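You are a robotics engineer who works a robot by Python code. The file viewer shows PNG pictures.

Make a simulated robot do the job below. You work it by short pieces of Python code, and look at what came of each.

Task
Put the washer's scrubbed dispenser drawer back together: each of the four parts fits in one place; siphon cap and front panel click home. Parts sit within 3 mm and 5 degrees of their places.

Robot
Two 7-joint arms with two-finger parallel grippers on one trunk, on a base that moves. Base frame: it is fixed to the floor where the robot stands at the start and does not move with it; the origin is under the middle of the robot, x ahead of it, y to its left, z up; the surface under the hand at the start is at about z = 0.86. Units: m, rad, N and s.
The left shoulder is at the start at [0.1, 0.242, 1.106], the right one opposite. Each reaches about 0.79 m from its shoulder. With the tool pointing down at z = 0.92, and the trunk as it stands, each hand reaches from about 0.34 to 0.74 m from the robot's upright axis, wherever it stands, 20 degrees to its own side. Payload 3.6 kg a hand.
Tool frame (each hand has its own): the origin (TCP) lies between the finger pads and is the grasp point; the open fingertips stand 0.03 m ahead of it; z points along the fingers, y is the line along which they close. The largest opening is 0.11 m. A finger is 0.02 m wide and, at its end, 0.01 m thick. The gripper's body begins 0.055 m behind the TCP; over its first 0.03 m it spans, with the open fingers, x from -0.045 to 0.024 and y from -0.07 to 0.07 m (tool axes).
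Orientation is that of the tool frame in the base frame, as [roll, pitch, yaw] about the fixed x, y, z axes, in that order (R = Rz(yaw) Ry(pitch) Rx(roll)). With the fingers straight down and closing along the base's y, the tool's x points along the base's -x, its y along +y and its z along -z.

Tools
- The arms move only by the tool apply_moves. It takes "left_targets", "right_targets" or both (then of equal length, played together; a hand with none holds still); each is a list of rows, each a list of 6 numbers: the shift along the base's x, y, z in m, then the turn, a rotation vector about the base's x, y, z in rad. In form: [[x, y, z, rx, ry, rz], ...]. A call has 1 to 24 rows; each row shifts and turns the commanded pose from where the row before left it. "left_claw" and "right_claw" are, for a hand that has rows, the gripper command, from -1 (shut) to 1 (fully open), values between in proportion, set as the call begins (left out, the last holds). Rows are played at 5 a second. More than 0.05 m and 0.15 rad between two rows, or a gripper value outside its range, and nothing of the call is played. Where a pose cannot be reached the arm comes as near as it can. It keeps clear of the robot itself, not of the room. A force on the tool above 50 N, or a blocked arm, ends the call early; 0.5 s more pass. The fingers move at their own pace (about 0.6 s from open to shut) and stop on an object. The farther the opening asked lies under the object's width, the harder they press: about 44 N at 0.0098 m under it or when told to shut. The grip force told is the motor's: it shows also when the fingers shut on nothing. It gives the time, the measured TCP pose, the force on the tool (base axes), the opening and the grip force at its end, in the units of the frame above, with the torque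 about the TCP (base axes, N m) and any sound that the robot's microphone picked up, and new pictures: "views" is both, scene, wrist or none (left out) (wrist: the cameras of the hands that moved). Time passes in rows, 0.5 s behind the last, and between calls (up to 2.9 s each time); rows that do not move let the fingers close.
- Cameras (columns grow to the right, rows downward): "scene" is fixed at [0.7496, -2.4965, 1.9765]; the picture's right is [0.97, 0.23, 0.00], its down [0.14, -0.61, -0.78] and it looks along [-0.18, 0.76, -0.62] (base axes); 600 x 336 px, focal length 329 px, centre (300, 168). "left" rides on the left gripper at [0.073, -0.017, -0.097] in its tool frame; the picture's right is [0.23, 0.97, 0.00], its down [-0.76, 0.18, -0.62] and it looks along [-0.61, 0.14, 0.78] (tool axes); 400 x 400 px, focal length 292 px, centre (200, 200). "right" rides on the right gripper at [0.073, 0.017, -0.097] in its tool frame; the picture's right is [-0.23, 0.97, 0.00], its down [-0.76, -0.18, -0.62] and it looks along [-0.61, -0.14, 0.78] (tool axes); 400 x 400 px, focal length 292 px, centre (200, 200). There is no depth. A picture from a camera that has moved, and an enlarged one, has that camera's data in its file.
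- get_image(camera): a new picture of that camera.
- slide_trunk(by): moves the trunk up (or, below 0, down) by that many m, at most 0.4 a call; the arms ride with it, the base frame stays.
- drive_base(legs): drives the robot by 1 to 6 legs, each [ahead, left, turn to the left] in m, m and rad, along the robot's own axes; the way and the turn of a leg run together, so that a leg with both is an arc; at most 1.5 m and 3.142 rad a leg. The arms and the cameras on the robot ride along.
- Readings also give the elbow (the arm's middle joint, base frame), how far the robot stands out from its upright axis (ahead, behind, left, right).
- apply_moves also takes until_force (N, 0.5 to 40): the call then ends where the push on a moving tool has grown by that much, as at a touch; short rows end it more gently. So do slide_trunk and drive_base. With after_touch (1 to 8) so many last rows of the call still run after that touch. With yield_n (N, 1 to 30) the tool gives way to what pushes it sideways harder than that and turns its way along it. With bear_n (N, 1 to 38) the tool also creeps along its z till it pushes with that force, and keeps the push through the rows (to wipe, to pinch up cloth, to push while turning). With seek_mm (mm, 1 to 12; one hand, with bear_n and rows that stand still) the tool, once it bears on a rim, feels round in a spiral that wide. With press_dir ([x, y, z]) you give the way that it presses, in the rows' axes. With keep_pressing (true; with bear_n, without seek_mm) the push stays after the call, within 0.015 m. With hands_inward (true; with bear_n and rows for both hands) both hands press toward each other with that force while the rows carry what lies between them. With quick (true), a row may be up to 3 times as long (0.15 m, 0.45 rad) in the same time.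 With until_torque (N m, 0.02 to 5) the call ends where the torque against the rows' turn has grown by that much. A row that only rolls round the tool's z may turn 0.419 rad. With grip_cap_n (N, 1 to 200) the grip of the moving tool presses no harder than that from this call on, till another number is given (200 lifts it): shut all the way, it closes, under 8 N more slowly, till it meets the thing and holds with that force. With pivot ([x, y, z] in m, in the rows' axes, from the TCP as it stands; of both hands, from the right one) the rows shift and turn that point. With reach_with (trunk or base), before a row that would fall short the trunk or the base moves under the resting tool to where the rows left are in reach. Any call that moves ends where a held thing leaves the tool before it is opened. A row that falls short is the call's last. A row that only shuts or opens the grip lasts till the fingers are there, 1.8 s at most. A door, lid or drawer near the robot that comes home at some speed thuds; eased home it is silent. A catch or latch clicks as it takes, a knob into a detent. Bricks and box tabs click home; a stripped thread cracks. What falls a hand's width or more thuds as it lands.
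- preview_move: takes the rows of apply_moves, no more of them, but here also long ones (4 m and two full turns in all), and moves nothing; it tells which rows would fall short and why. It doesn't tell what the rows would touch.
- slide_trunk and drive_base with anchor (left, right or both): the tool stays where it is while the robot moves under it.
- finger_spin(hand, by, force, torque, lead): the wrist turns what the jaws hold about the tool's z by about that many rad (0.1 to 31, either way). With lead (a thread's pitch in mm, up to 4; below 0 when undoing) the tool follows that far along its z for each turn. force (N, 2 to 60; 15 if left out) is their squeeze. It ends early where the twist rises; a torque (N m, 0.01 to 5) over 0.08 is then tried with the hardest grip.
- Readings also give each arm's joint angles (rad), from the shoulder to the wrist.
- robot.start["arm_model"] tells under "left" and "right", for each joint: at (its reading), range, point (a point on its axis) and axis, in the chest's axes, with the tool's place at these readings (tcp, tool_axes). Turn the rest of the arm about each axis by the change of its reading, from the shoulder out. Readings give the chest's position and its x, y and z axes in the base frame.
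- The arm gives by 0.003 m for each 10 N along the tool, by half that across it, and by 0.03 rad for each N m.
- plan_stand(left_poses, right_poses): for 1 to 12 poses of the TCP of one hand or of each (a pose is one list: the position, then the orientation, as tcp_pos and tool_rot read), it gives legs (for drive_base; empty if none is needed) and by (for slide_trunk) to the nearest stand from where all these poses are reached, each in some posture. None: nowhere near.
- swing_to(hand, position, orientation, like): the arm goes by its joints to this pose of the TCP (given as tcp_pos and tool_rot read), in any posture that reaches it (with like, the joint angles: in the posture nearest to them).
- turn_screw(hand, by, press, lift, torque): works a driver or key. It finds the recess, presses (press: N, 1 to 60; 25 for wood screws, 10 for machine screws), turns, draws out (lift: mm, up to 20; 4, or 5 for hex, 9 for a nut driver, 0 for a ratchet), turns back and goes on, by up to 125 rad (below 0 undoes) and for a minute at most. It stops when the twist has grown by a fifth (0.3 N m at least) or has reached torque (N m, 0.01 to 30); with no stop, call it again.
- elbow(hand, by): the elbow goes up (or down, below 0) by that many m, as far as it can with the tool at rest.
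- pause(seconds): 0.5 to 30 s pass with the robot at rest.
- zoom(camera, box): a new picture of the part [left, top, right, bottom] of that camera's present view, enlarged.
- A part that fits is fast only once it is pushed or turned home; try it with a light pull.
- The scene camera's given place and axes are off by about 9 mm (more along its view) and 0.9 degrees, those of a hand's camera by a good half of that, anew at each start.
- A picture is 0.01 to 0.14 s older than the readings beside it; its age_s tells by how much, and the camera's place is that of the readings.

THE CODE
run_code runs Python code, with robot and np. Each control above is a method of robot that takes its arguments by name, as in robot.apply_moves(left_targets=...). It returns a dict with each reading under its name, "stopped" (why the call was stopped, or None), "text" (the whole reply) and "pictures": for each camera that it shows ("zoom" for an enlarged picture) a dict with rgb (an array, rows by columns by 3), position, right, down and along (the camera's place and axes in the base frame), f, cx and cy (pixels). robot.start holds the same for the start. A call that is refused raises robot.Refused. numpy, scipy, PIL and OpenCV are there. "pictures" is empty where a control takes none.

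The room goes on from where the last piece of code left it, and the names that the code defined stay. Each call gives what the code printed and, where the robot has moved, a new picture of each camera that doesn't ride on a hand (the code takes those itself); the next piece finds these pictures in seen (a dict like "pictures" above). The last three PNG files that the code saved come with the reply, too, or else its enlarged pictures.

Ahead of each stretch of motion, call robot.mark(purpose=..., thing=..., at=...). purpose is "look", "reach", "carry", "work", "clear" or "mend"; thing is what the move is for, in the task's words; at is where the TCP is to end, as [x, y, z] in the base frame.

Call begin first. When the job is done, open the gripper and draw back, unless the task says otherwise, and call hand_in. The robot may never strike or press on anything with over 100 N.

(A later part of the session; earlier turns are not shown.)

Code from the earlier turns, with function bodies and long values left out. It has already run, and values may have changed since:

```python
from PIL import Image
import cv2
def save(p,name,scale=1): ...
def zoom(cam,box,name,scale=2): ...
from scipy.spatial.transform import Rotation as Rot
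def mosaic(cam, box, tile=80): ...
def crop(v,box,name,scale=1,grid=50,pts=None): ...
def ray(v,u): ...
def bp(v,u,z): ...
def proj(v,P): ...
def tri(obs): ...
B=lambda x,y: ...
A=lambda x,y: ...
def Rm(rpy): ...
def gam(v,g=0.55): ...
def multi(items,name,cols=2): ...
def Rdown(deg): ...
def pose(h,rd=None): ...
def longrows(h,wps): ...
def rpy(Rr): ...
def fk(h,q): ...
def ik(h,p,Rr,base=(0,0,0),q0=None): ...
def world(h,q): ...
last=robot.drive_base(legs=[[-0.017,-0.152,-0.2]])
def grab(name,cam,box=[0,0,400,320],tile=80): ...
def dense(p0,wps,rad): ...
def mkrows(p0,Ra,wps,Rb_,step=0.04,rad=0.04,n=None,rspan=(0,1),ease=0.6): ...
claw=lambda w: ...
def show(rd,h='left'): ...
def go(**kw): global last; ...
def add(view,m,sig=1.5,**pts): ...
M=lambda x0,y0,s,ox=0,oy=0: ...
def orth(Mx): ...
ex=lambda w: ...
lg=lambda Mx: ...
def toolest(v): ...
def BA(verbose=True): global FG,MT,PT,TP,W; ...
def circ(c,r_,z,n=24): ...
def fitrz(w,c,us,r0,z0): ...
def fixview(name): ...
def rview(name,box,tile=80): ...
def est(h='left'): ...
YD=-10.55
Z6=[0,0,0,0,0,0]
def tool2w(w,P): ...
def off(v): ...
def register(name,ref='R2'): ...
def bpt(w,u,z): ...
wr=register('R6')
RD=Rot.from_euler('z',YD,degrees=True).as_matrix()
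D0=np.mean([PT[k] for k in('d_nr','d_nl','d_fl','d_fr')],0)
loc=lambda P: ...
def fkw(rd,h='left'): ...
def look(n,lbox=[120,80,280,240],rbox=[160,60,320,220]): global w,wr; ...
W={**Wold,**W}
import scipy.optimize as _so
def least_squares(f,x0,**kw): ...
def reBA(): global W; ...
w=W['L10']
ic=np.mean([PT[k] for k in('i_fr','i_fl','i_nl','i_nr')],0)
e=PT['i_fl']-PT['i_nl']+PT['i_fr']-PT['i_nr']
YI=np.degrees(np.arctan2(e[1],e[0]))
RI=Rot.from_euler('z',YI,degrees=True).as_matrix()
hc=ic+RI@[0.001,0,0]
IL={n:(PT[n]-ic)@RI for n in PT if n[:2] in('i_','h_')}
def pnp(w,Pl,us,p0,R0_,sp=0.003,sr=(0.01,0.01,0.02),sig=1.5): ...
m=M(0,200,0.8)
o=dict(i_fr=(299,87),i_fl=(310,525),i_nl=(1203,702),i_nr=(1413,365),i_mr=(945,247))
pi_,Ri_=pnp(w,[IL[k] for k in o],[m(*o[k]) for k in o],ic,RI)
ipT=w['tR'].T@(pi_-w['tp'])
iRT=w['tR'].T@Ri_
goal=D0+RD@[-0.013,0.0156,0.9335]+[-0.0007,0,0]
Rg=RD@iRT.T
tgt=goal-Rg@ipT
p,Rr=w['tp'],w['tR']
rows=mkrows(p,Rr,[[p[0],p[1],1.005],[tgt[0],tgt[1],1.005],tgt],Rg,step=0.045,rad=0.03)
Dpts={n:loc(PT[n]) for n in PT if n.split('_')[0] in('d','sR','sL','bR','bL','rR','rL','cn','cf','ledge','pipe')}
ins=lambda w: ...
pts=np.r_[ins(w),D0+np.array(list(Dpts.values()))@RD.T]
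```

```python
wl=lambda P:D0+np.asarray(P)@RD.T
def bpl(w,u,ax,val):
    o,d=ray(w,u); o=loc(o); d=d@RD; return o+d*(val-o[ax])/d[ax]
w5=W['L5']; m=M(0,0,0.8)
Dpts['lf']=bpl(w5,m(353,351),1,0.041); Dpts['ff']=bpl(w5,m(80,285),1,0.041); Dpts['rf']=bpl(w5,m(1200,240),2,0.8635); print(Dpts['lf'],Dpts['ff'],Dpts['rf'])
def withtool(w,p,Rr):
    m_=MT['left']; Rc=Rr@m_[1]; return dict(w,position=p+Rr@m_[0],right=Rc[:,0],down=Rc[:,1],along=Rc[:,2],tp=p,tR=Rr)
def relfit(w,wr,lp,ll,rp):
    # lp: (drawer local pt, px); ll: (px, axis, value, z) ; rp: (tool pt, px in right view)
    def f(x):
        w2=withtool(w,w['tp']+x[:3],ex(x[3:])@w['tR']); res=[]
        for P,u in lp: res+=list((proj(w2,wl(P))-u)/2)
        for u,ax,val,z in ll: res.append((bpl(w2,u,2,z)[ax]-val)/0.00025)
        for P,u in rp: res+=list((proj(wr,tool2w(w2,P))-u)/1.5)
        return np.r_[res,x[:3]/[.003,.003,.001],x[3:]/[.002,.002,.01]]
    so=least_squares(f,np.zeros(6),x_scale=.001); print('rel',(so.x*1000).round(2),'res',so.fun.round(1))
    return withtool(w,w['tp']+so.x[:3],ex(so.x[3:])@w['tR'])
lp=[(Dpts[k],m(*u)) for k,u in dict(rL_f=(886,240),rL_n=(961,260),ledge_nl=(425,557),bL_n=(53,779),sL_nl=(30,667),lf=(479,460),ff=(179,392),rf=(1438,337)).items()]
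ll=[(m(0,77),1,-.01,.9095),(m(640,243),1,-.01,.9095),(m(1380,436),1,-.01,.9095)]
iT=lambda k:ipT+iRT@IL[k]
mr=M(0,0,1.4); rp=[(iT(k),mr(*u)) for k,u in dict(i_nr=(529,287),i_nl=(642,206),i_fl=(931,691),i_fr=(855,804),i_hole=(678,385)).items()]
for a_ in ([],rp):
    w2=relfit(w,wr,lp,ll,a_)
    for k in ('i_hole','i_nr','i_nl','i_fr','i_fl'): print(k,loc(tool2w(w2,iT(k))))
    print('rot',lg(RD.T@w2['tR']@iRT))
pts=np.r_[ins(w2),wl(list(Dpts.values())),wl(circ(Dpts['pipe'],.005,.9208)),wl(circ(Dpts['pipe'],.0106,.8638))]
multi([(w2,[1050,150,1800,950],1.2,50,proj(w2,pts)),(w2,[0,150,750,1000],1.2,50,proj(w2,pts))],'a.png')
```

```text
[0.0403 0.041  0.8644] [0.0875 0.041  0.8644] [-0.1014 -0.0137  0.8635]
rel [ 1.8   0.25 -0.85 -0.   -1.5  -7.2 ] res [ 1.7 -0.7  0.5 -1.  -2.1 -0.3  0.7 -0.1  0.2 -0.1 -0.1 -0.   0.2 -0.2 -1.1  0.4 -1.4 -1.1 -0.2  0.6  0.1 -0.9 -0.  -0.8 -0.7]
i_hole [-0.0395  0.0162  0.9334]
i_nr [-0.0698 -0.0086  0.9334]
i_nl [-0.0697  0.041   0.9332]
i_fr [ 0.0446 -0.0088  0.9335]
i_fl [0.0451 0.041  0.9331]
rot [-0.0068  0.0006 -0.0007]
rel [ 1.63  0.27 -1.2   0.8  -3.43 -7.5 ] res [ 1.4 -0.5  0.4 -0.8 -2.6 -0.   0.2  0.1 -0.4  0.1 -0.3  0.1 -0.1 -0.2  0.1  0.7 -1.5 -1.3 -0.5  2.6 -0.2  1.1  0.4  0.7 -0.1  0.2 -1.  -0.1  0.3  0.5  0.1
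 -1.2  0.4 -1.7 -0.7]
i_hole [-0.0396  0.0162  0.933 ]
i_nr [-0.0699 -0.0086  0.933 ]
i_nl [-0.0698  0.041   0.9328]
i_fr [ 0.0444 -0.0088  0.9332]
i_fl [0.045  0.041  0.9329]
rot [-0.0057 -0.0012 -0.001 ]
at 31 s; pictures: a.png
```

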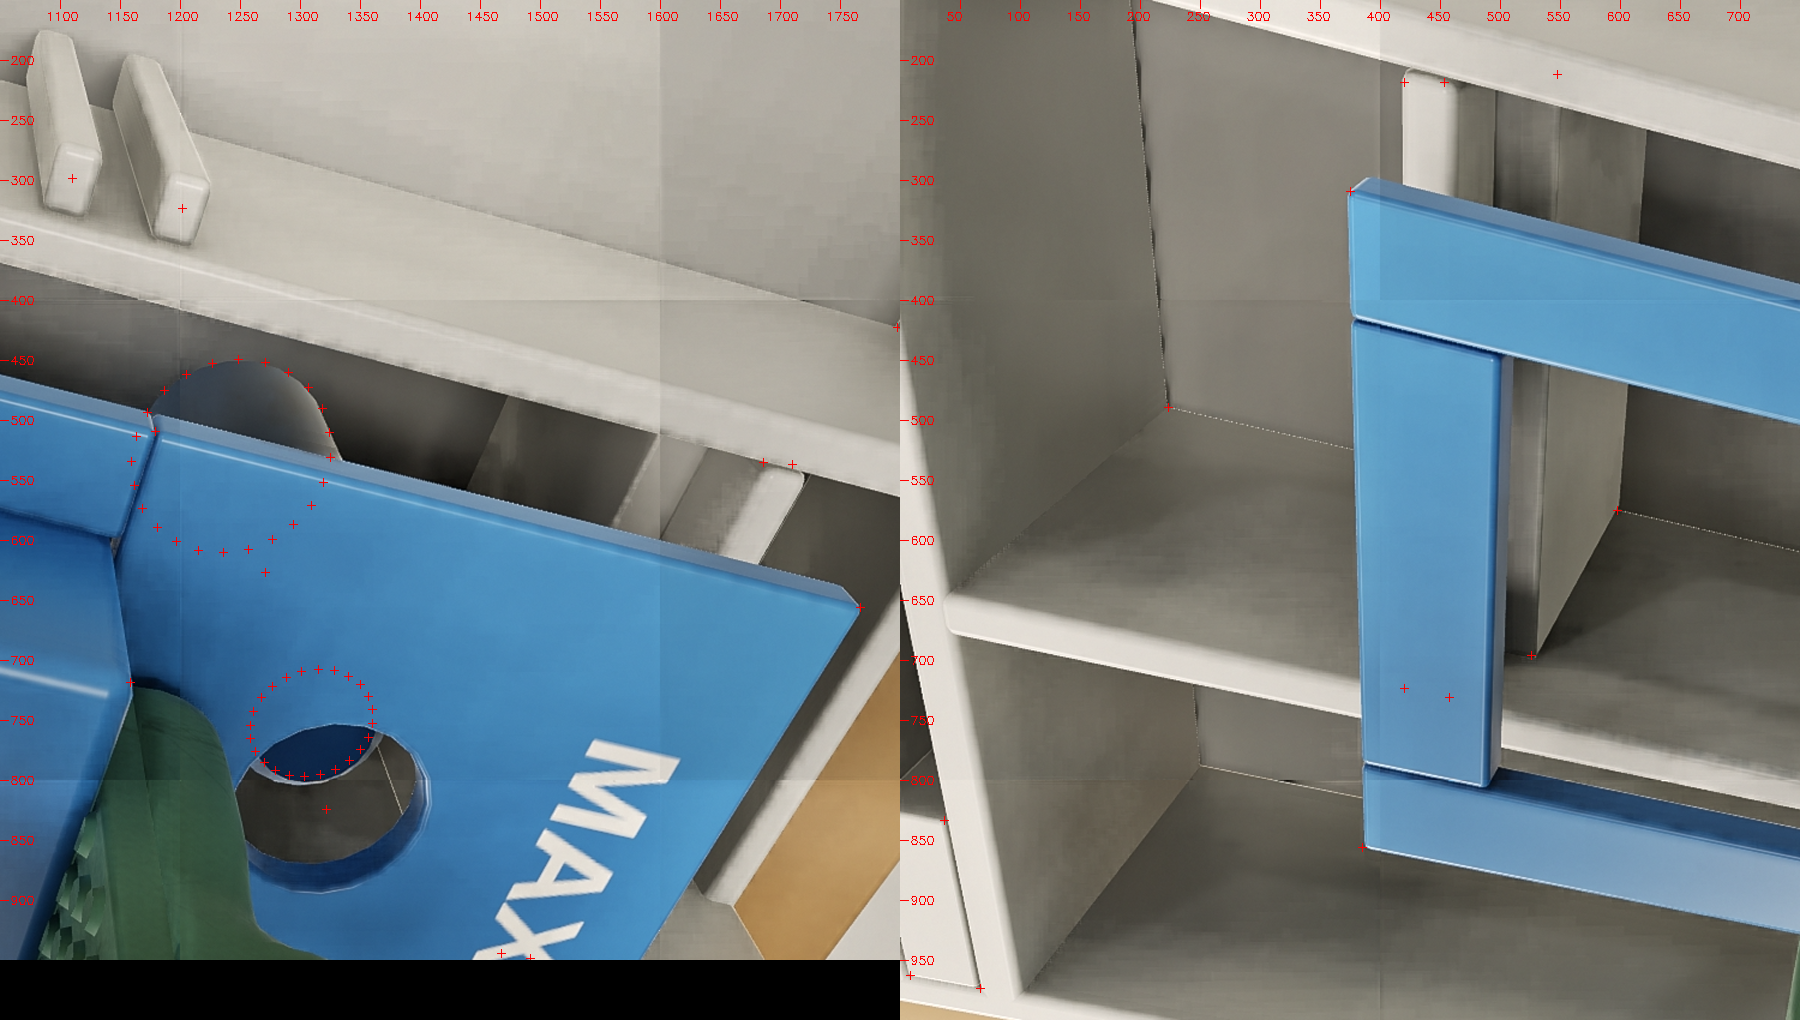

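```python
d=RD@[-0.0004,-0.0007,0]
robot.mark(purpose='carry',thing='MAX insert',at=[0.4765,-0.162,0.934])
go(left_targets=[[d[0],d[1],-0.003,0.003,0,0]]+[[0,0,-0.003,0,0,0]]*9+[[0,0,-0.002,0,0,0]]*3,until_force=4)
look('13',[0,0,400,320],[120,40,360,280])
pts=np.r_[ins(w),wl(list(Dpts.values()))]
crop(w,[0,100,2000,1300],'a.png',0.8,100,proj(w,pts)); crop(wr,[200,100,800,700],'b.png',2,50,proj(wr,pts))
```

```text
t 33.6 stopped stopped in row 9 (left hand): the force on the tool changed by as much as was asked; the commanded pose now lies on the row's line, as far along as the tool got pos [0.4763, -0.1616, 0.9459] rot [-3.139, -0.004, -1.749] F [0.2, 1.0, 1.4] M [0.03, 0.03, 0.03] w 0.0108 grip 44.3
   left joints allow a turn about the tool's z of : [2.094, -4.363]
   stopped in row 9 (left hand) : the force on the tool changed by as much as was asked; the commanded pose now lies on the row's line, as far along as the tool got
reg 21 [-0.29  0.87 -0.23  0.9   2.67 -4.69] 0.22265949602842738
L13 cam in tool [ 0.0736 -0.0187 -0.0973] [ 0.23    0.9731 -0.    ] [-0.6063  0.1433  0.7821]
tool [ 0.4771 -0.1623  0.9458] [-0.0044 -0.0019  0.0072]
at 34 s; pictures: scene, a.png, b.png
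```

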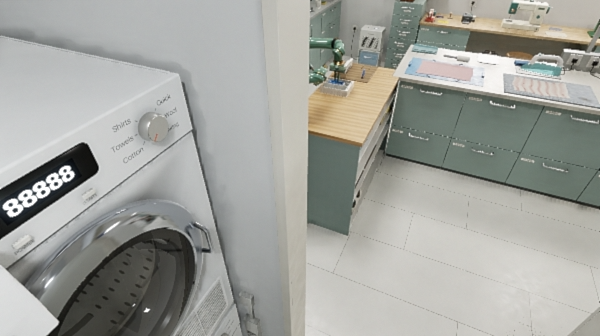

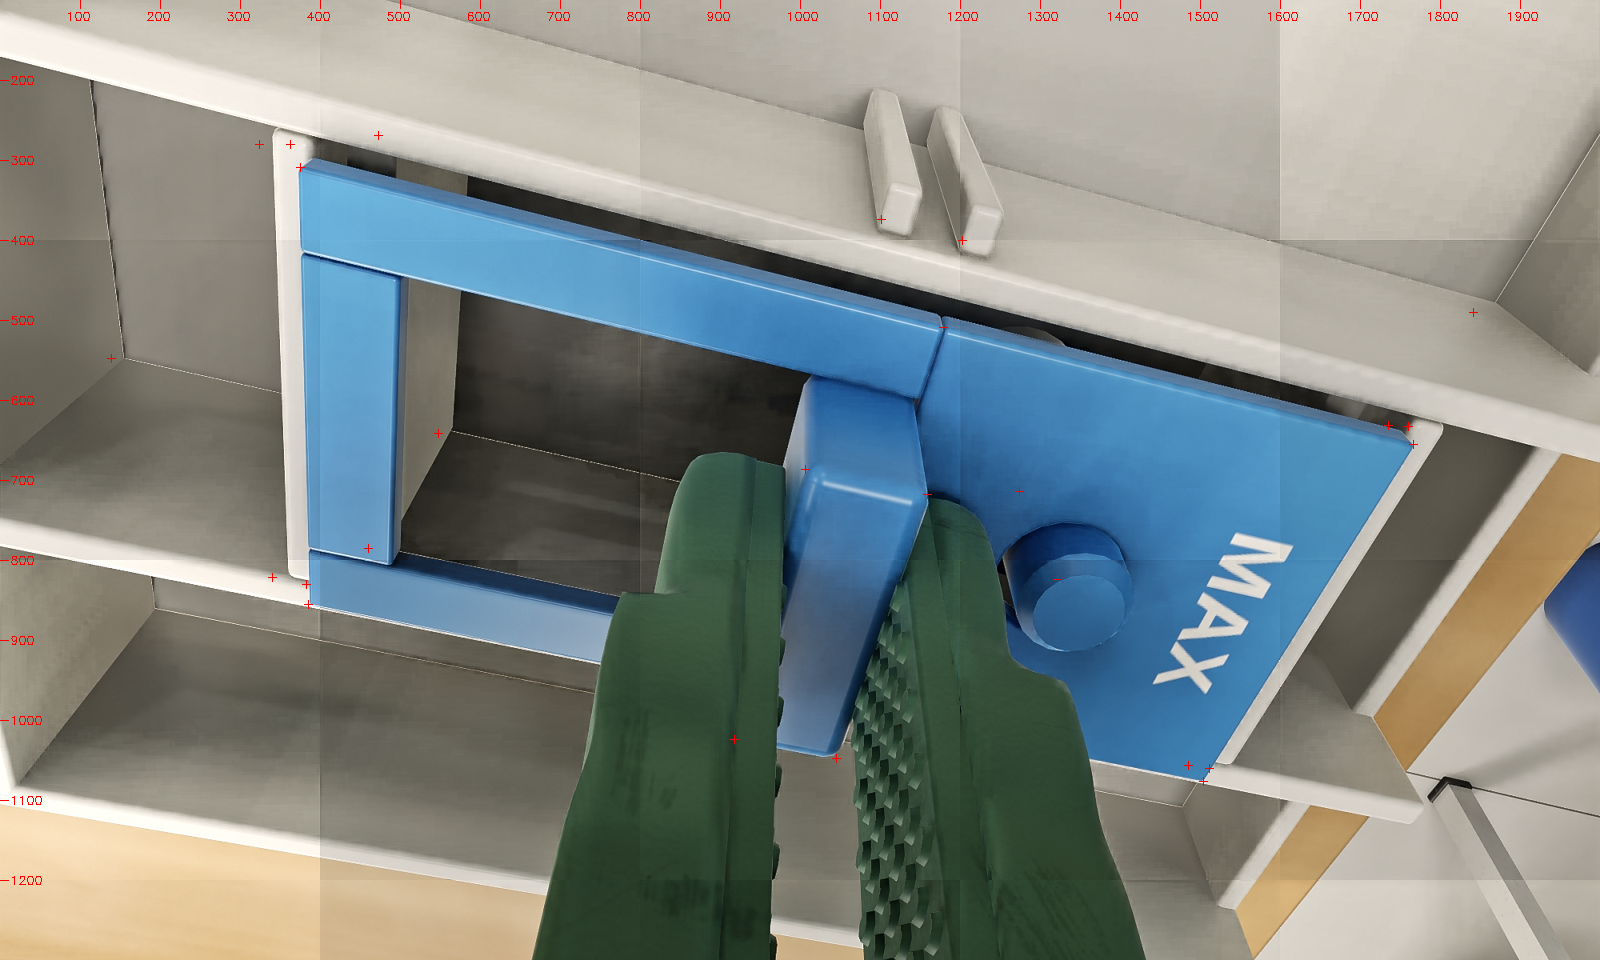

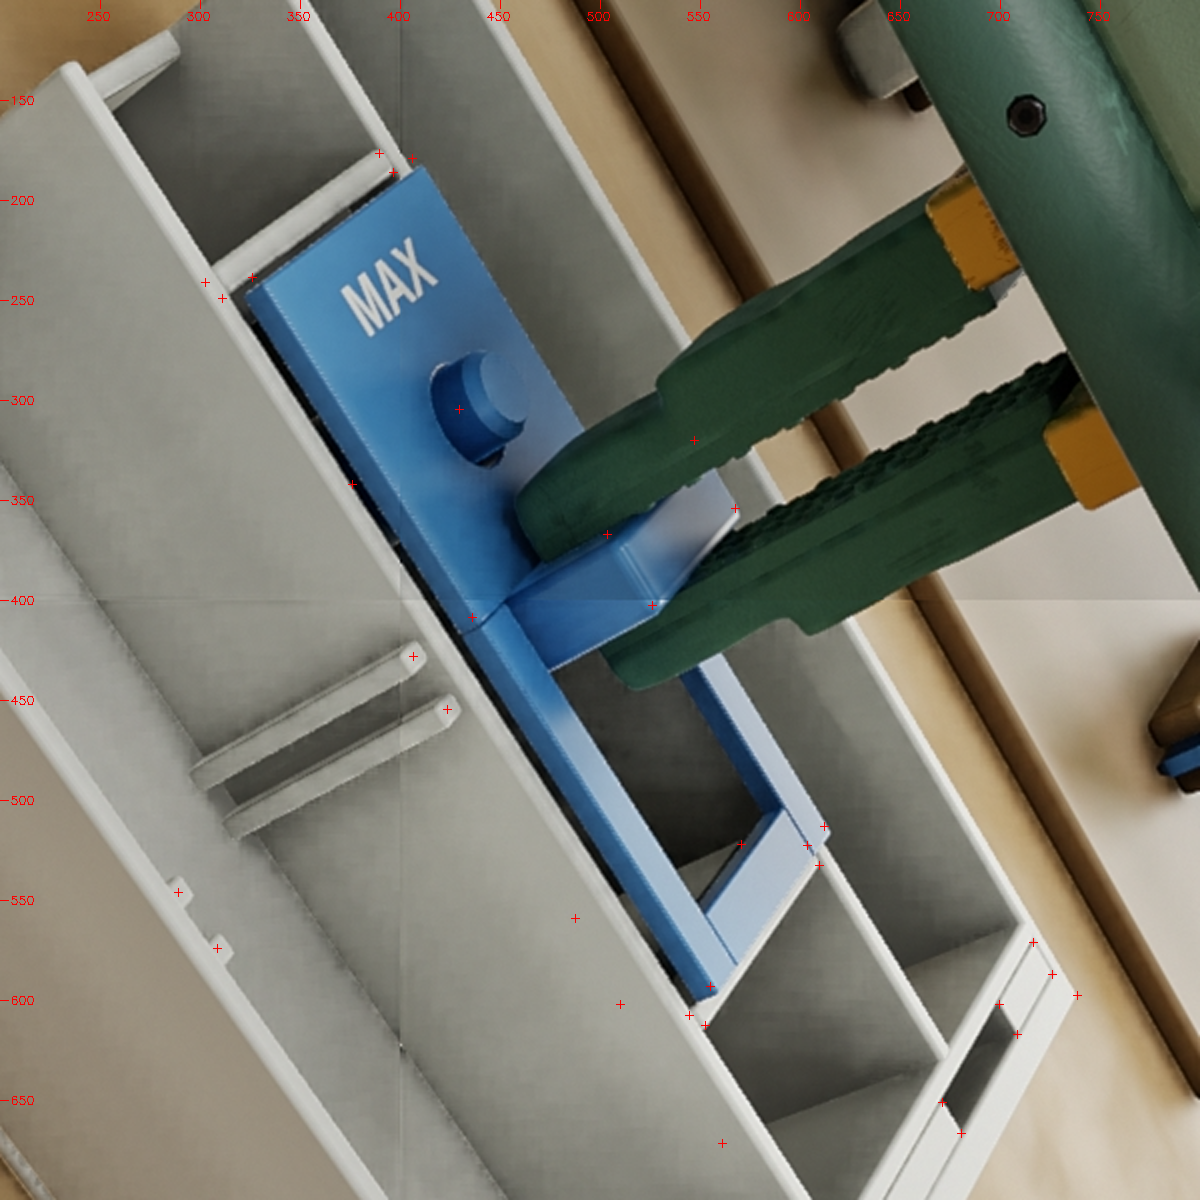

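```python
m=M(0,100,0.8); mr=M(200,100,2)
lp=[(Dpts[k],m(*u)) for k,u in dict(rL_f=(899,209),rL_n=(982,231),lf=(452,431),ff=(124,358),rf=(1495,302)).items()]
ll=[(m(0,57),1,-.01,.9095),(m(640,218),1,-.01,.9095),(m(1540,447),1,-.01,.9095)]
rp=[(iT(k),mr(*u)) for k,u in dict(i_nr=(257,288),i_nl=(421,165),i_fl=(830,833),i_fr=(718,993)).items()]
for a_ in ([],rp):
    w2=relfit(w,wr,lp,ll,a_)
    for k in ('i_hole','i_nr','i_nl','i_fr','i_fl'): print(k,loc(tool2w(w2,iT(k))))
    print('rot',lg(RD.T@w2['tR']@iRT),'stem',bpl(w2,m(1080,612),2,.9208))
```

```text
rel [ 1.93  1.23 -0.4  -0.76 -1.4  -7.15] res [ 0.7 -0.4  0.4 -0.7 -0.5 -0.5  0.1 -0.3 -0.6 -0.1 -1.1 -1.3 -0.6  0.6  0.4 -0.4 -0.4 -0.7 -0.7]
i_hole [-0.0393  0.0163  0.9141]
i_nr [-0.0696 -0.0086  0.9141]
i_nl [-0.0696  0.041   0.914 ]
i_fr [ 0.0447 -0.0087  0.9142]
i_fl [0.0452 0.0412 0.9139]
rot [-0.0059  0.0007  0.0003] stem [-0.0407  0.0159  0.9208]
rel [ 1.84  1.26 -0.59 -0.68 -2.2  -6.89] res [ 0.6 -0.4  0.2 -0.6 -0.8 -0.5 -0.3 -0.4 -0.   0.2 -1.  -1.4 -0.8  1.9 -1.   0.4  1.1  0.2  0.2 -0.6 -0.5  0.6  0.4 -0.6 -0.3 -1.1 -0.7]
i_hole [-0.0394  0.0163  0.9139]
i_nr [-0.0697 -0.0086  0.9139]
i_nl [-0.0697  0.041   0.9137]
i_fr [ 0.0447 -0.0086  0.914 ]
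i_fl [0.0451 0.0412 0.9137]
rot [-0.0057 -0.0001  0.0005] stem [-0.0407  0.0158  0.9208]
at 34 s; pictures: none, as the robot has not moved
```

```python
d=RD@[-0.0009,-0.0009,0]
go(left_targets=[[d[0],d[1],0.0003,0,0,0]]+[[0,0,-0.002,0,0,0]]*7,until_force=4)
look('14',[0,0,400,320],[120,40,360,280])
pts=np.r_[ins(w),wl(list(Dpts.values()))]
crop(w,[0,100,2000,1300],'a.png',0.8,100); crop(wr,[200,100,800,700],'b.png',2,50,proj(wr,pts))
```

```text
t 34.8 stopped stopped in row 4 (left hand): the force on the tool changed by as much as was asked; the commanded pose now lies on the row's line, as far along as the tool got pos [0.4751, -0.1629, 0.9455] rot [-3.137, -0.006, -1.749] F [-0.3, -0.5, -1.1] M [-0.02, -0.04, 0.01] w 0.0108 grip 44.4
   left joints allow a turn about the tool's z of : [2.094, -4.363]
   stopped in row 4 (left hand) : the force on the tool changed by as much as was asked; the commanded pose now lies on the row's line, as far along as the tool got
reg 21 [-0.41  0.85 -0.28  1.02  2.46 -4.88] 0.2399900843550995
L14 cam in tool [ 0.0716 -0.0164 -0.0987] [ 0.2294  0.9734 -0.0003] [-0.6088  0.1437  0.7802]
tool [ 0.4749 -0.1623  0.9462] [-0.0052 -0.0032  0.0068]
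at 35 s; pictures: scene, a.png, b.png
```

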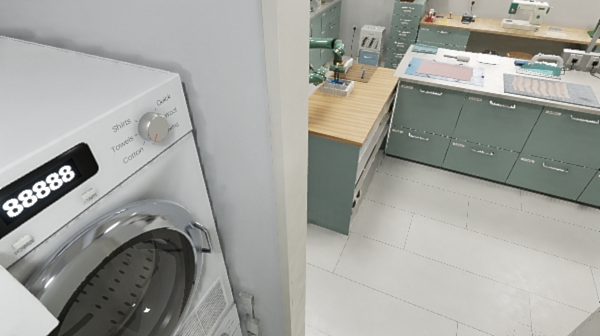

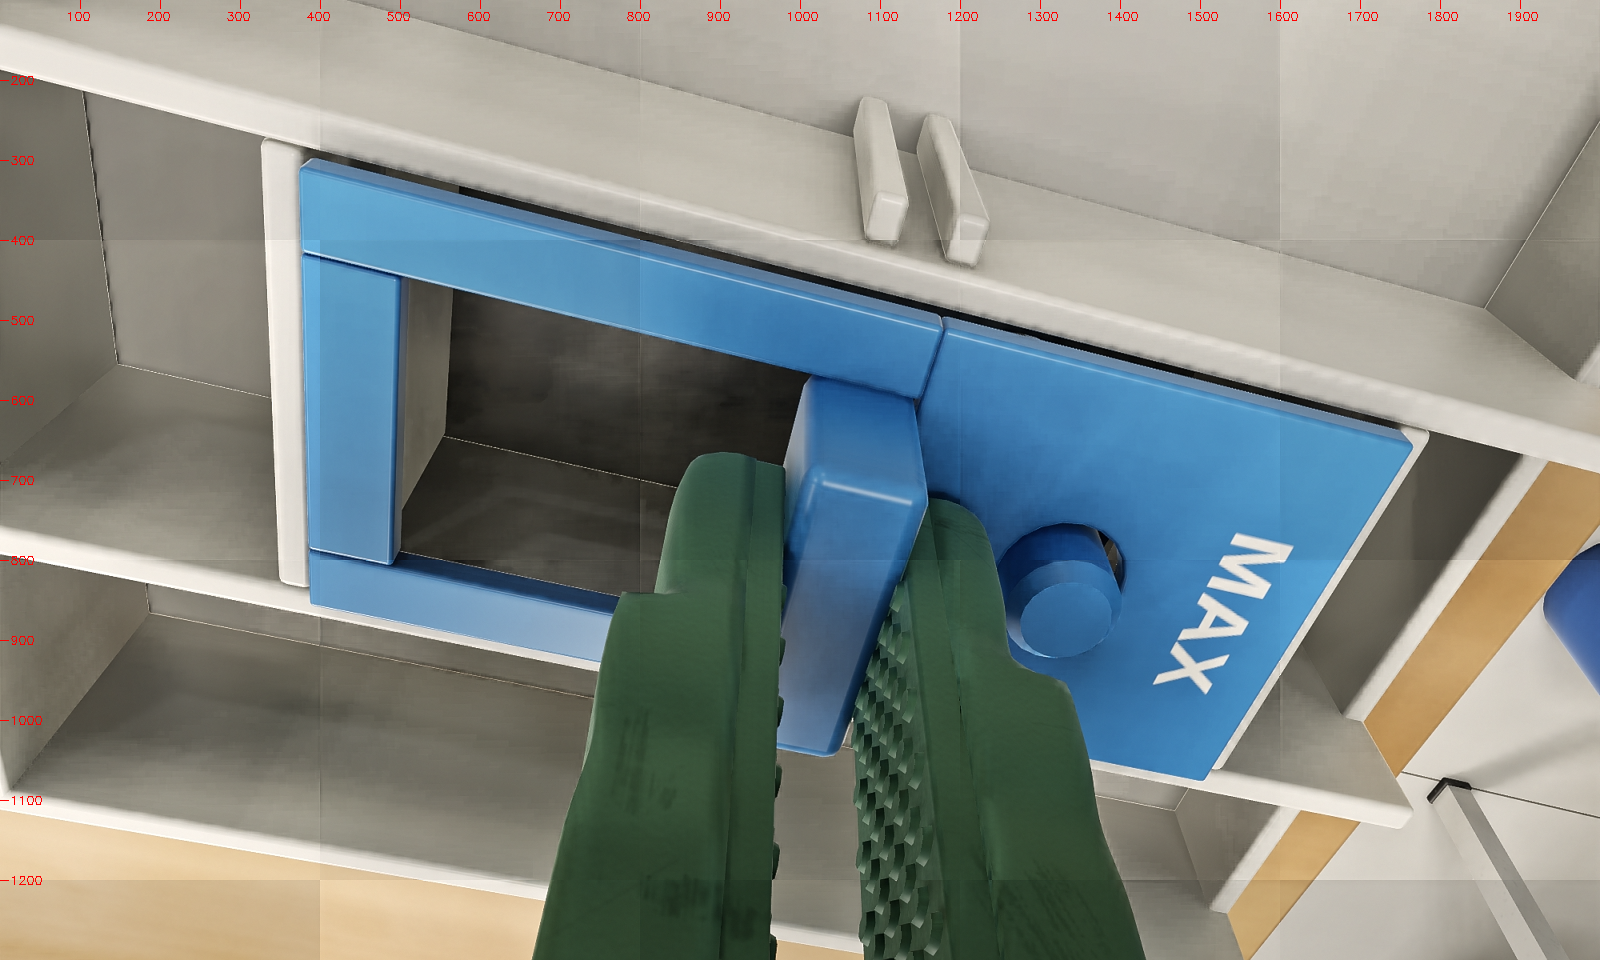

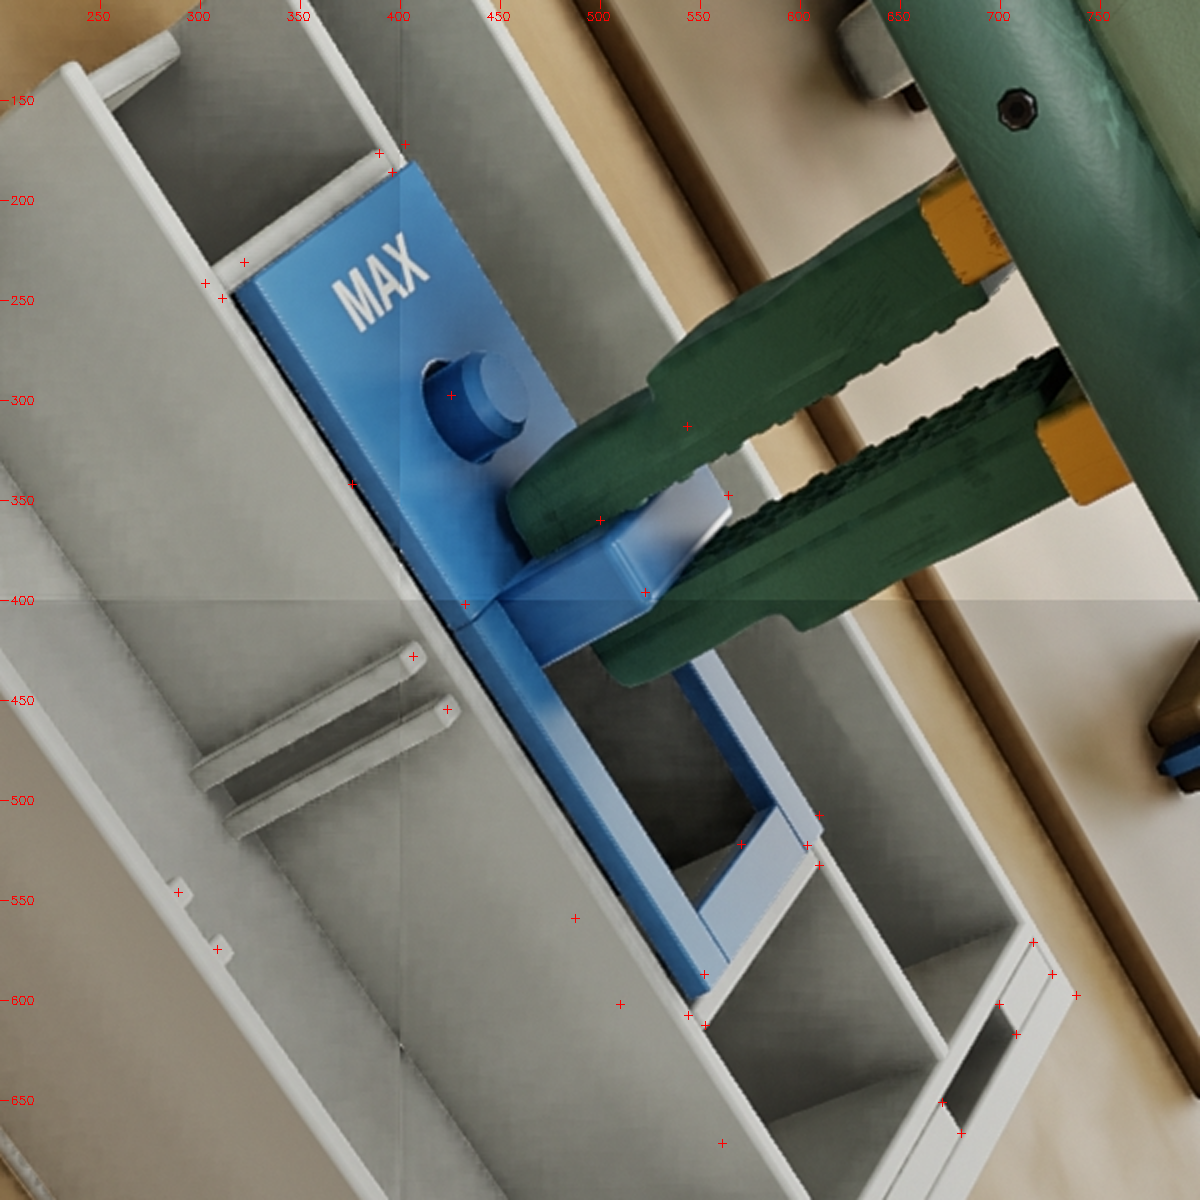

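```python
lp=[(Dpts[k],m(*u)) for k,u in dict(rL_f=(886,218),rL_n=(968,240),lf=(444,436),ff=(117,364),rf=(1485,308)).items()]
ll=[(m(0,69),1,-.0102,.9095),(m(640,229),1,-.0102,.9095),(m(1540,458),1,-.0102,.9095)]
rp=[(iT(k),mr(*u)) for k,u in dict(i_nr=(248,284),i_nl=(412,161),i_fl=(823,830),i_fr=(710,991)).items()]
for a_ in ([],rp):
    w2=relfit(w,wr,lp,ll,a_)
    for k in ('i_hole','i_nr','i_nl','i_fr','i_fl'): print(k,loc(tool2w(w2,iT(k))))
    print('rot',lg(RD.T@w2['tR']@iRT),'stem',bpl(w2,m(1067,619),2,.9208))
def rect(w,X0,X1,Y0,Y1,z,ppm=30):
    xs=np.arange(X0,X1,1/ppm); ys=np.arange(Y1,Y0,-1/ppm); XX,YY=np.meshgrid(xs,ys)
    u=proj(w,wl(np.stack([XX/1000,YY/1000,np.full_like(XX,z)],-1)))-0.5
    im=cv2.remap(w['rgb'],u[...,0].astype('f4'),u[...,1].astype('f4'),cv2.INTER_CUBIC)
    for x in range(int(np.ceil(X0)),int(X1)+1):
        X=int((x-X0)*ppm); cv2.line(im,(X,0),(X,10),(255,0,0),1)
        if x%2==0: cv2.putText(im,str(x),(X-12,24),0,0.4,(255,0,0),1)
        for y in range(int(np.ceil(Y0)),int(Y1)+1): cv2.circle(im,(X,int((Y1-y)*ppm)),1,(255,0,0),-1)
    for y in range(int(np.ceil(Y0)),int(Y1)+1):
        if y%2==0: cv2.putText(im,str(y),(4,int((Y1-y)*ppm)+4),0,0.4,(255,0,0),1)
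    return im
def corners(w,z):
    a=[rect(w,X,X+14,Y,Y+14,z,25) for Y in (34,-17) for X in (-78,38)]
    return np.hstack([np.pad(i[:350,:350],((2,2),(2,2),(0,0))) for i in a])
Image.fromarray(np.vstack([corners(W['L5'],.9095),corners(w2,.9095),corners(w2,.9138)])).save('a.png')
```

```text
rel [ 2.78  0.31 -1.06 -0.15 -1.17 -6.96] res [ 0.3 -0.3  0.5 -0.6 -0.3 -0.2  0.1 -0.4 -0.7  0.2 -0.7 -1.1  0.1  0.9  0.1 -1.1 -0.1 -0.6 -0.7]
i_hole [-0.0404  0.0152  0.9138]
i_nr [-0.0708 -0.0097  0.9138]
i_nl [-0.0707  0.0399  0.9137]
i_fr [ 0.0436 -0.0098  0.914 ]
i_fl [0.0441 0.0401 0.9137]
rot [-0.0058 -0.0005  0.0001] stem [-0.0406  0.0159  0.9208]
rel [ 2.7   0.34 -1.21 -0.07 -1.89 -6.69] res [ 0.1 -0.2  0.3 -0.5 -0.5 -0.2 -0.3 -0.5 -0.3  0.5 -0.7 -1.1 -0.2  1.5 -0.8  0.4  1.2  0.2  0.4 -0.5 -0.5  0.9  0.1 -1.2 -0.  -0.9 -0.7]
i_hole [-0.0405  0.0152  0.9137]
i_nr [-0.0708 -0.0097  0.9136]
i_nl [-0.0707  0.0399  0.9135]
i_fr [ 0.0436 -0.0098  0.9139]
i_fl [0.0441 0.0401 0.9136]
rot [-0.0056 -0.0012  0.0004] stem [-0.0406  0.0158  0.9208]
at 35 s; pictures: a.png
```

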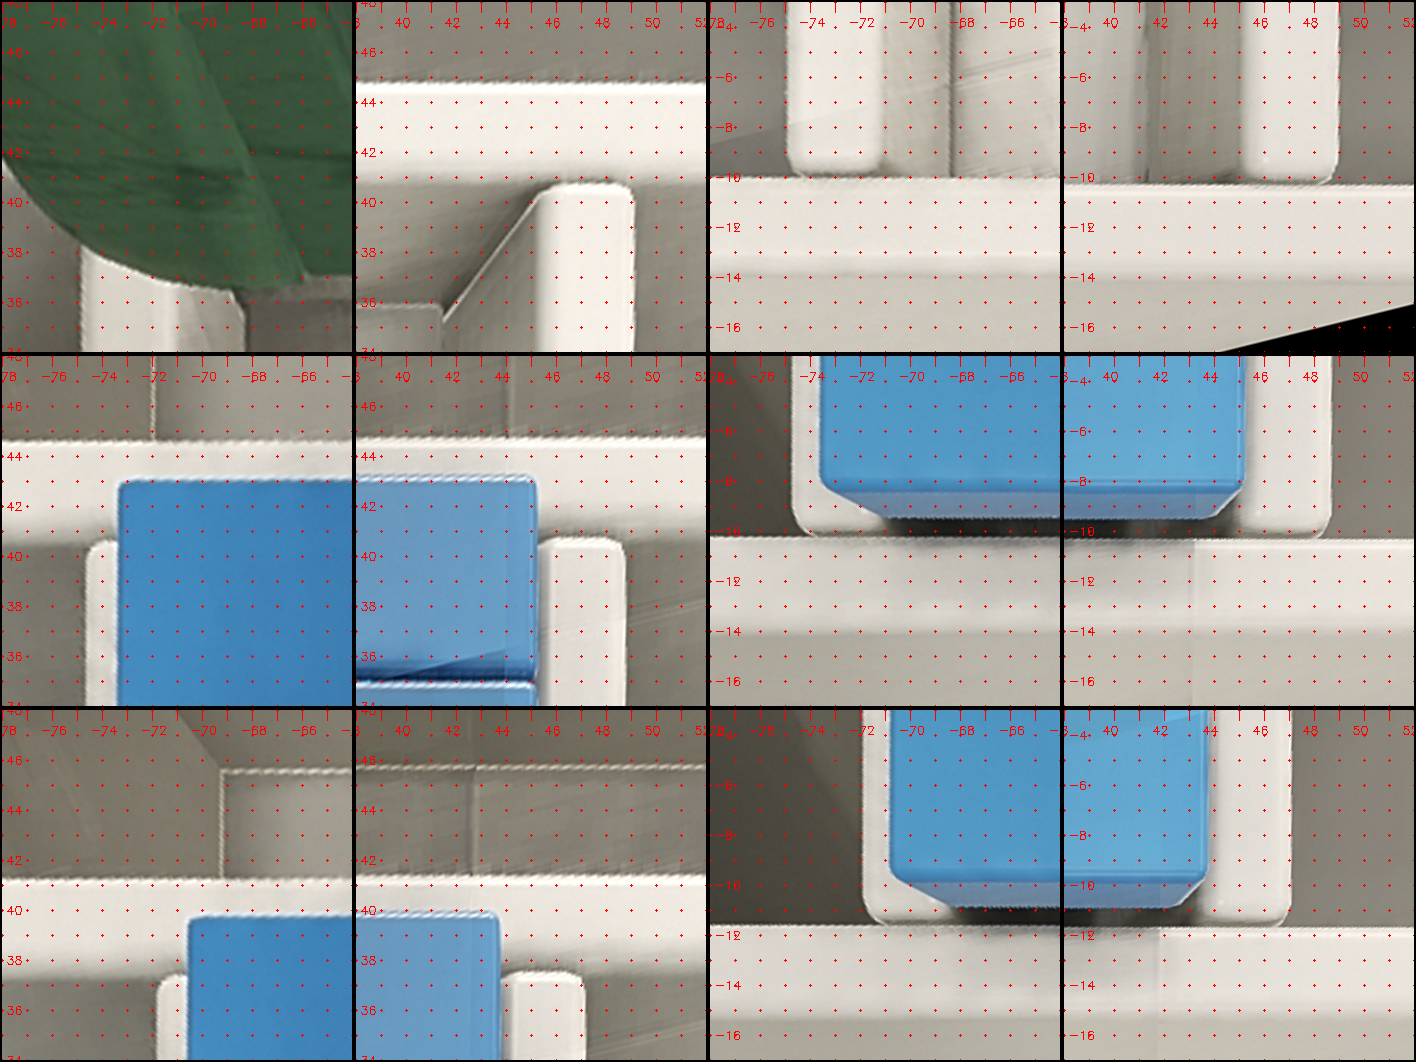

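```python
d=RD@[0.0005,0.00015,0]
go(left_targets=[[d[0],d[1],0.0,0,0,0]]+[[0,0,-0.001,0,0,0]]*2+[[0,0,-0.002,0,0,0]]*6,until_force=4)
look('15',[0,0,400,320],[120,40,360,280])
pts=np.r_[ins(w),wl(list(Dpts.values()))]
crop(w,[0,100,2000,1300],'a.png',0.8,100); crop(wr,[200,100,800,700],'b.png',2,50,proj(wr,pts))
```

```text
t 37.2 stopped stopped in row 9 (left hand): the force on the tool changed by as much as was asked; the commanded pose now lies on the row's line, as far along as the tool got pos [0.476, -0.1638, 0.936] rot [-3.139, -0.004, -1.749] F [-0.4, 0.3, 0.0] M [0.05, 0.04, -0.01] w 0.0108 grip 44.2
   left joints allow a turn about the tool's z of : [2.094, -4.363]
   stopped in row 9 (left hand) : the force on the tool changed by as much as was asked; the commanded pose now lies on the row's line, as far along as the tool got
reg 25 [-0.85  1.54 -0.37  0.08  1.26 -5.98] 0.1912590780718233
L15 cam in tool [ 0.0725 -0.0174 -0.0975] [0.228  0.9737 0.0006] [-0.6072  0.1418  0.7818]
tool [ 0.4763 -0.1638  0.936 ] [-0.0041 -0.0021  0.0062]
at 37 s; pictures: scene, a.png, b.png
```

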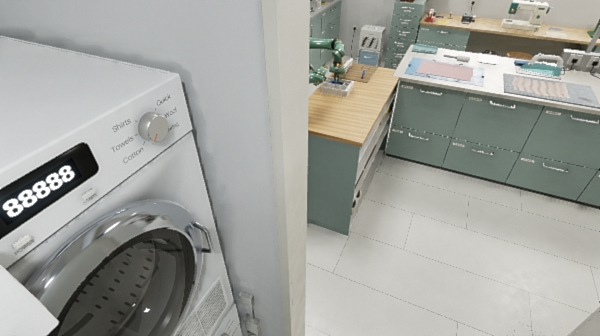

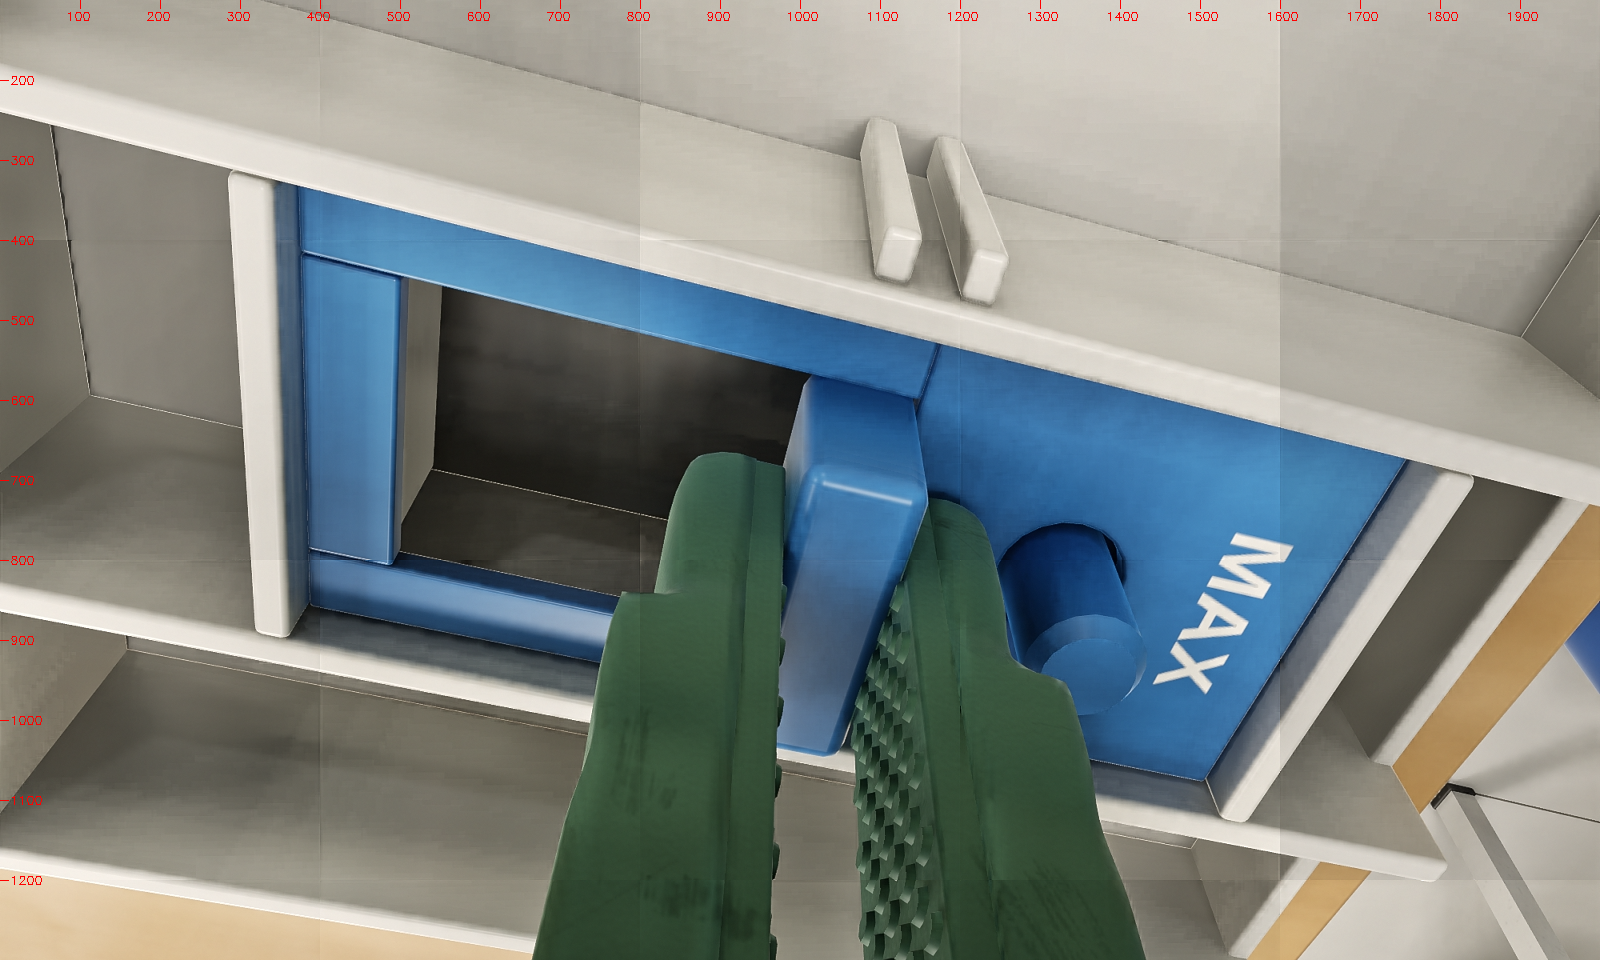

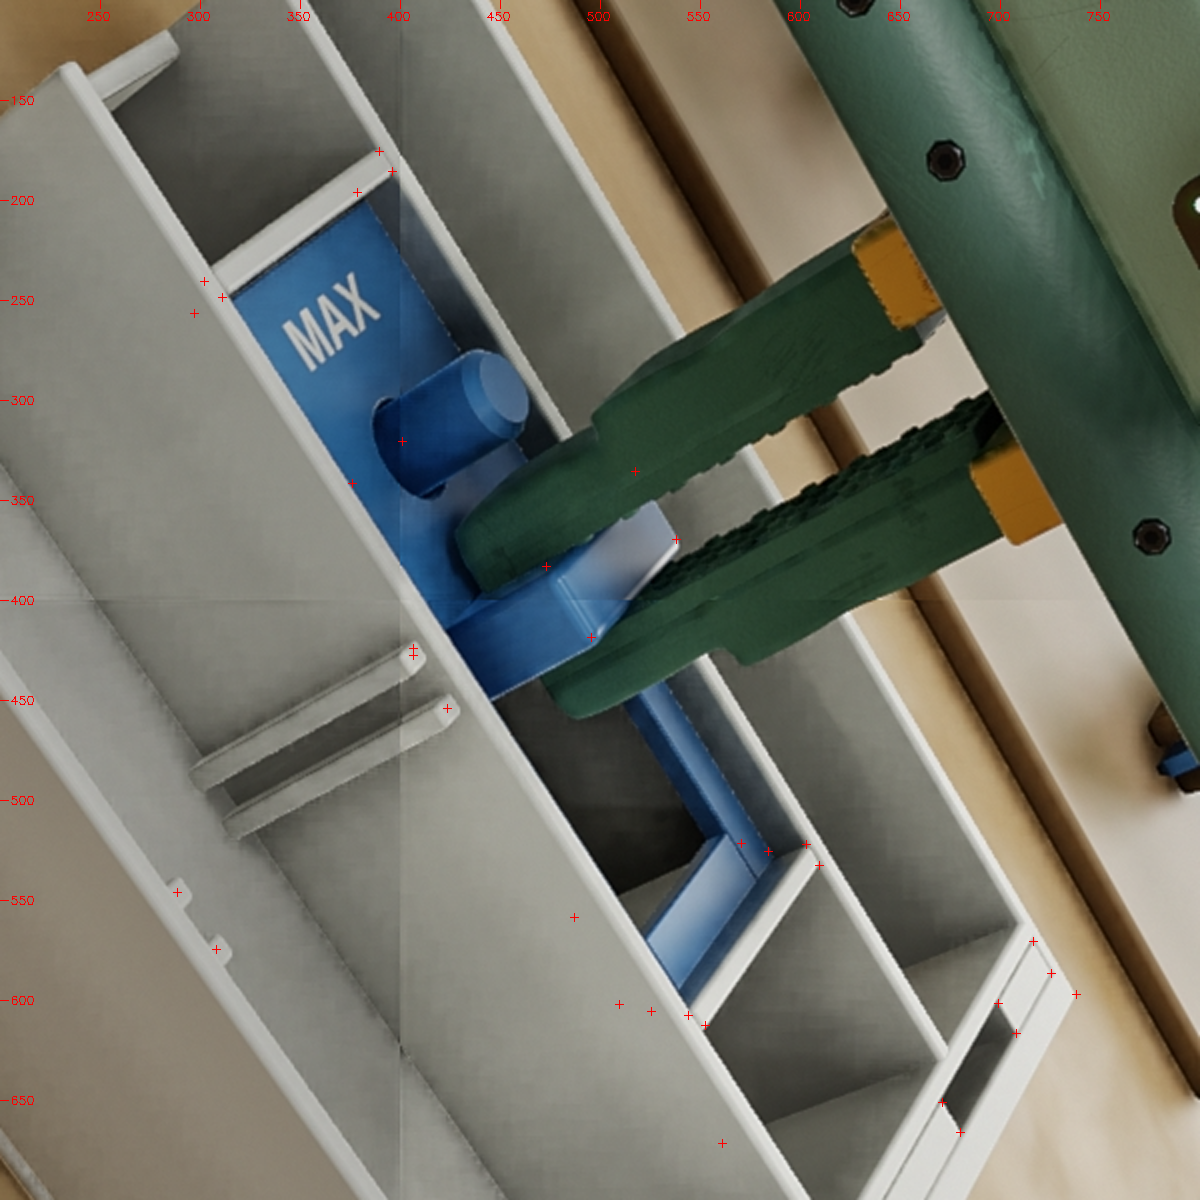

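```python
vc=np.mean([PT[k] for k in('v_nr','v_fr','v_nl','v_fl')],0); e=PT['v_nl']-PT['v_nr']+PT['v_fl']-PT['v_fr']; YV=np.degrees(np.arctan2(e[1],e[0]))-90; print(vc,YV)
robot.mark(purpose='clear',thing='MAX insert',at=[0.476,-0.164,0.99])
go(left_targets=[Z6],left_claw=claw(0.019))
p,Rr=est(); tgt=[vc[0],vc[1],0.995]
robot.mark(purpose='reach',thing='divider',at=[vc[0],vc[1],0.944])
rows=mkrows(p,Rr,[[p[0],p[1],1.005],tgt],Rdown(90+YV),step=0.04,rad=0.03,rspan=(0.2,1))
go(left_targets=rows+[Z6])
look('16',[0,0,400,320],[120,40,360,280])
crop(w,[0,0,2000,1200],'a.png',0.8,100,proj(w,list(PT.values()))); crop(wr,[0,0,1000,1000],'b.png',1.4,50)
```

```text
[0.6612 0.0747 0.912 ] -11.276165727168404
t 37.7 stopped None pos [0.4771, -0.1641, 0.9363] rot [-3.139, -0.004, -1.749] F [-0.6, 0.4, 0.2] M [0.04, 0.0, 0.01] w 0.0186 grip 0.1
   left_mean force : [-0.41, -0.11, 0.18]
   right_mean force : [-0.03, -0.12, -0.02]
   left joints allow a turn about the tool's z of : [2.094, -4.363]
t 40.5 stopped None pos [0.6585, 0.0761, 0.9952] rot [-3.139, 0.001, -1.768] F [0.3, -0.2, -1.0] M [0.0, 0.02, 0.05] w 0.0186 grip 0.0
   left joints allow a turn about the tool's z of : [1.047, -5.236]
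reg 32 [ 1.72  0.76  0.18  0.32  4.9  -2.97] 0.9256820925515399
L16 cam in tool [ 0.0731 -0.0177 -0.0963] [ 0.2255  0.9742 -0.0007] [-0.6062  0.1409  0.7828]
tool [0.6589 0.0757 0.9946] [-0.     -0.0024 -0.0141]
at 41 s; pictures: scene, a.png, b.png
```

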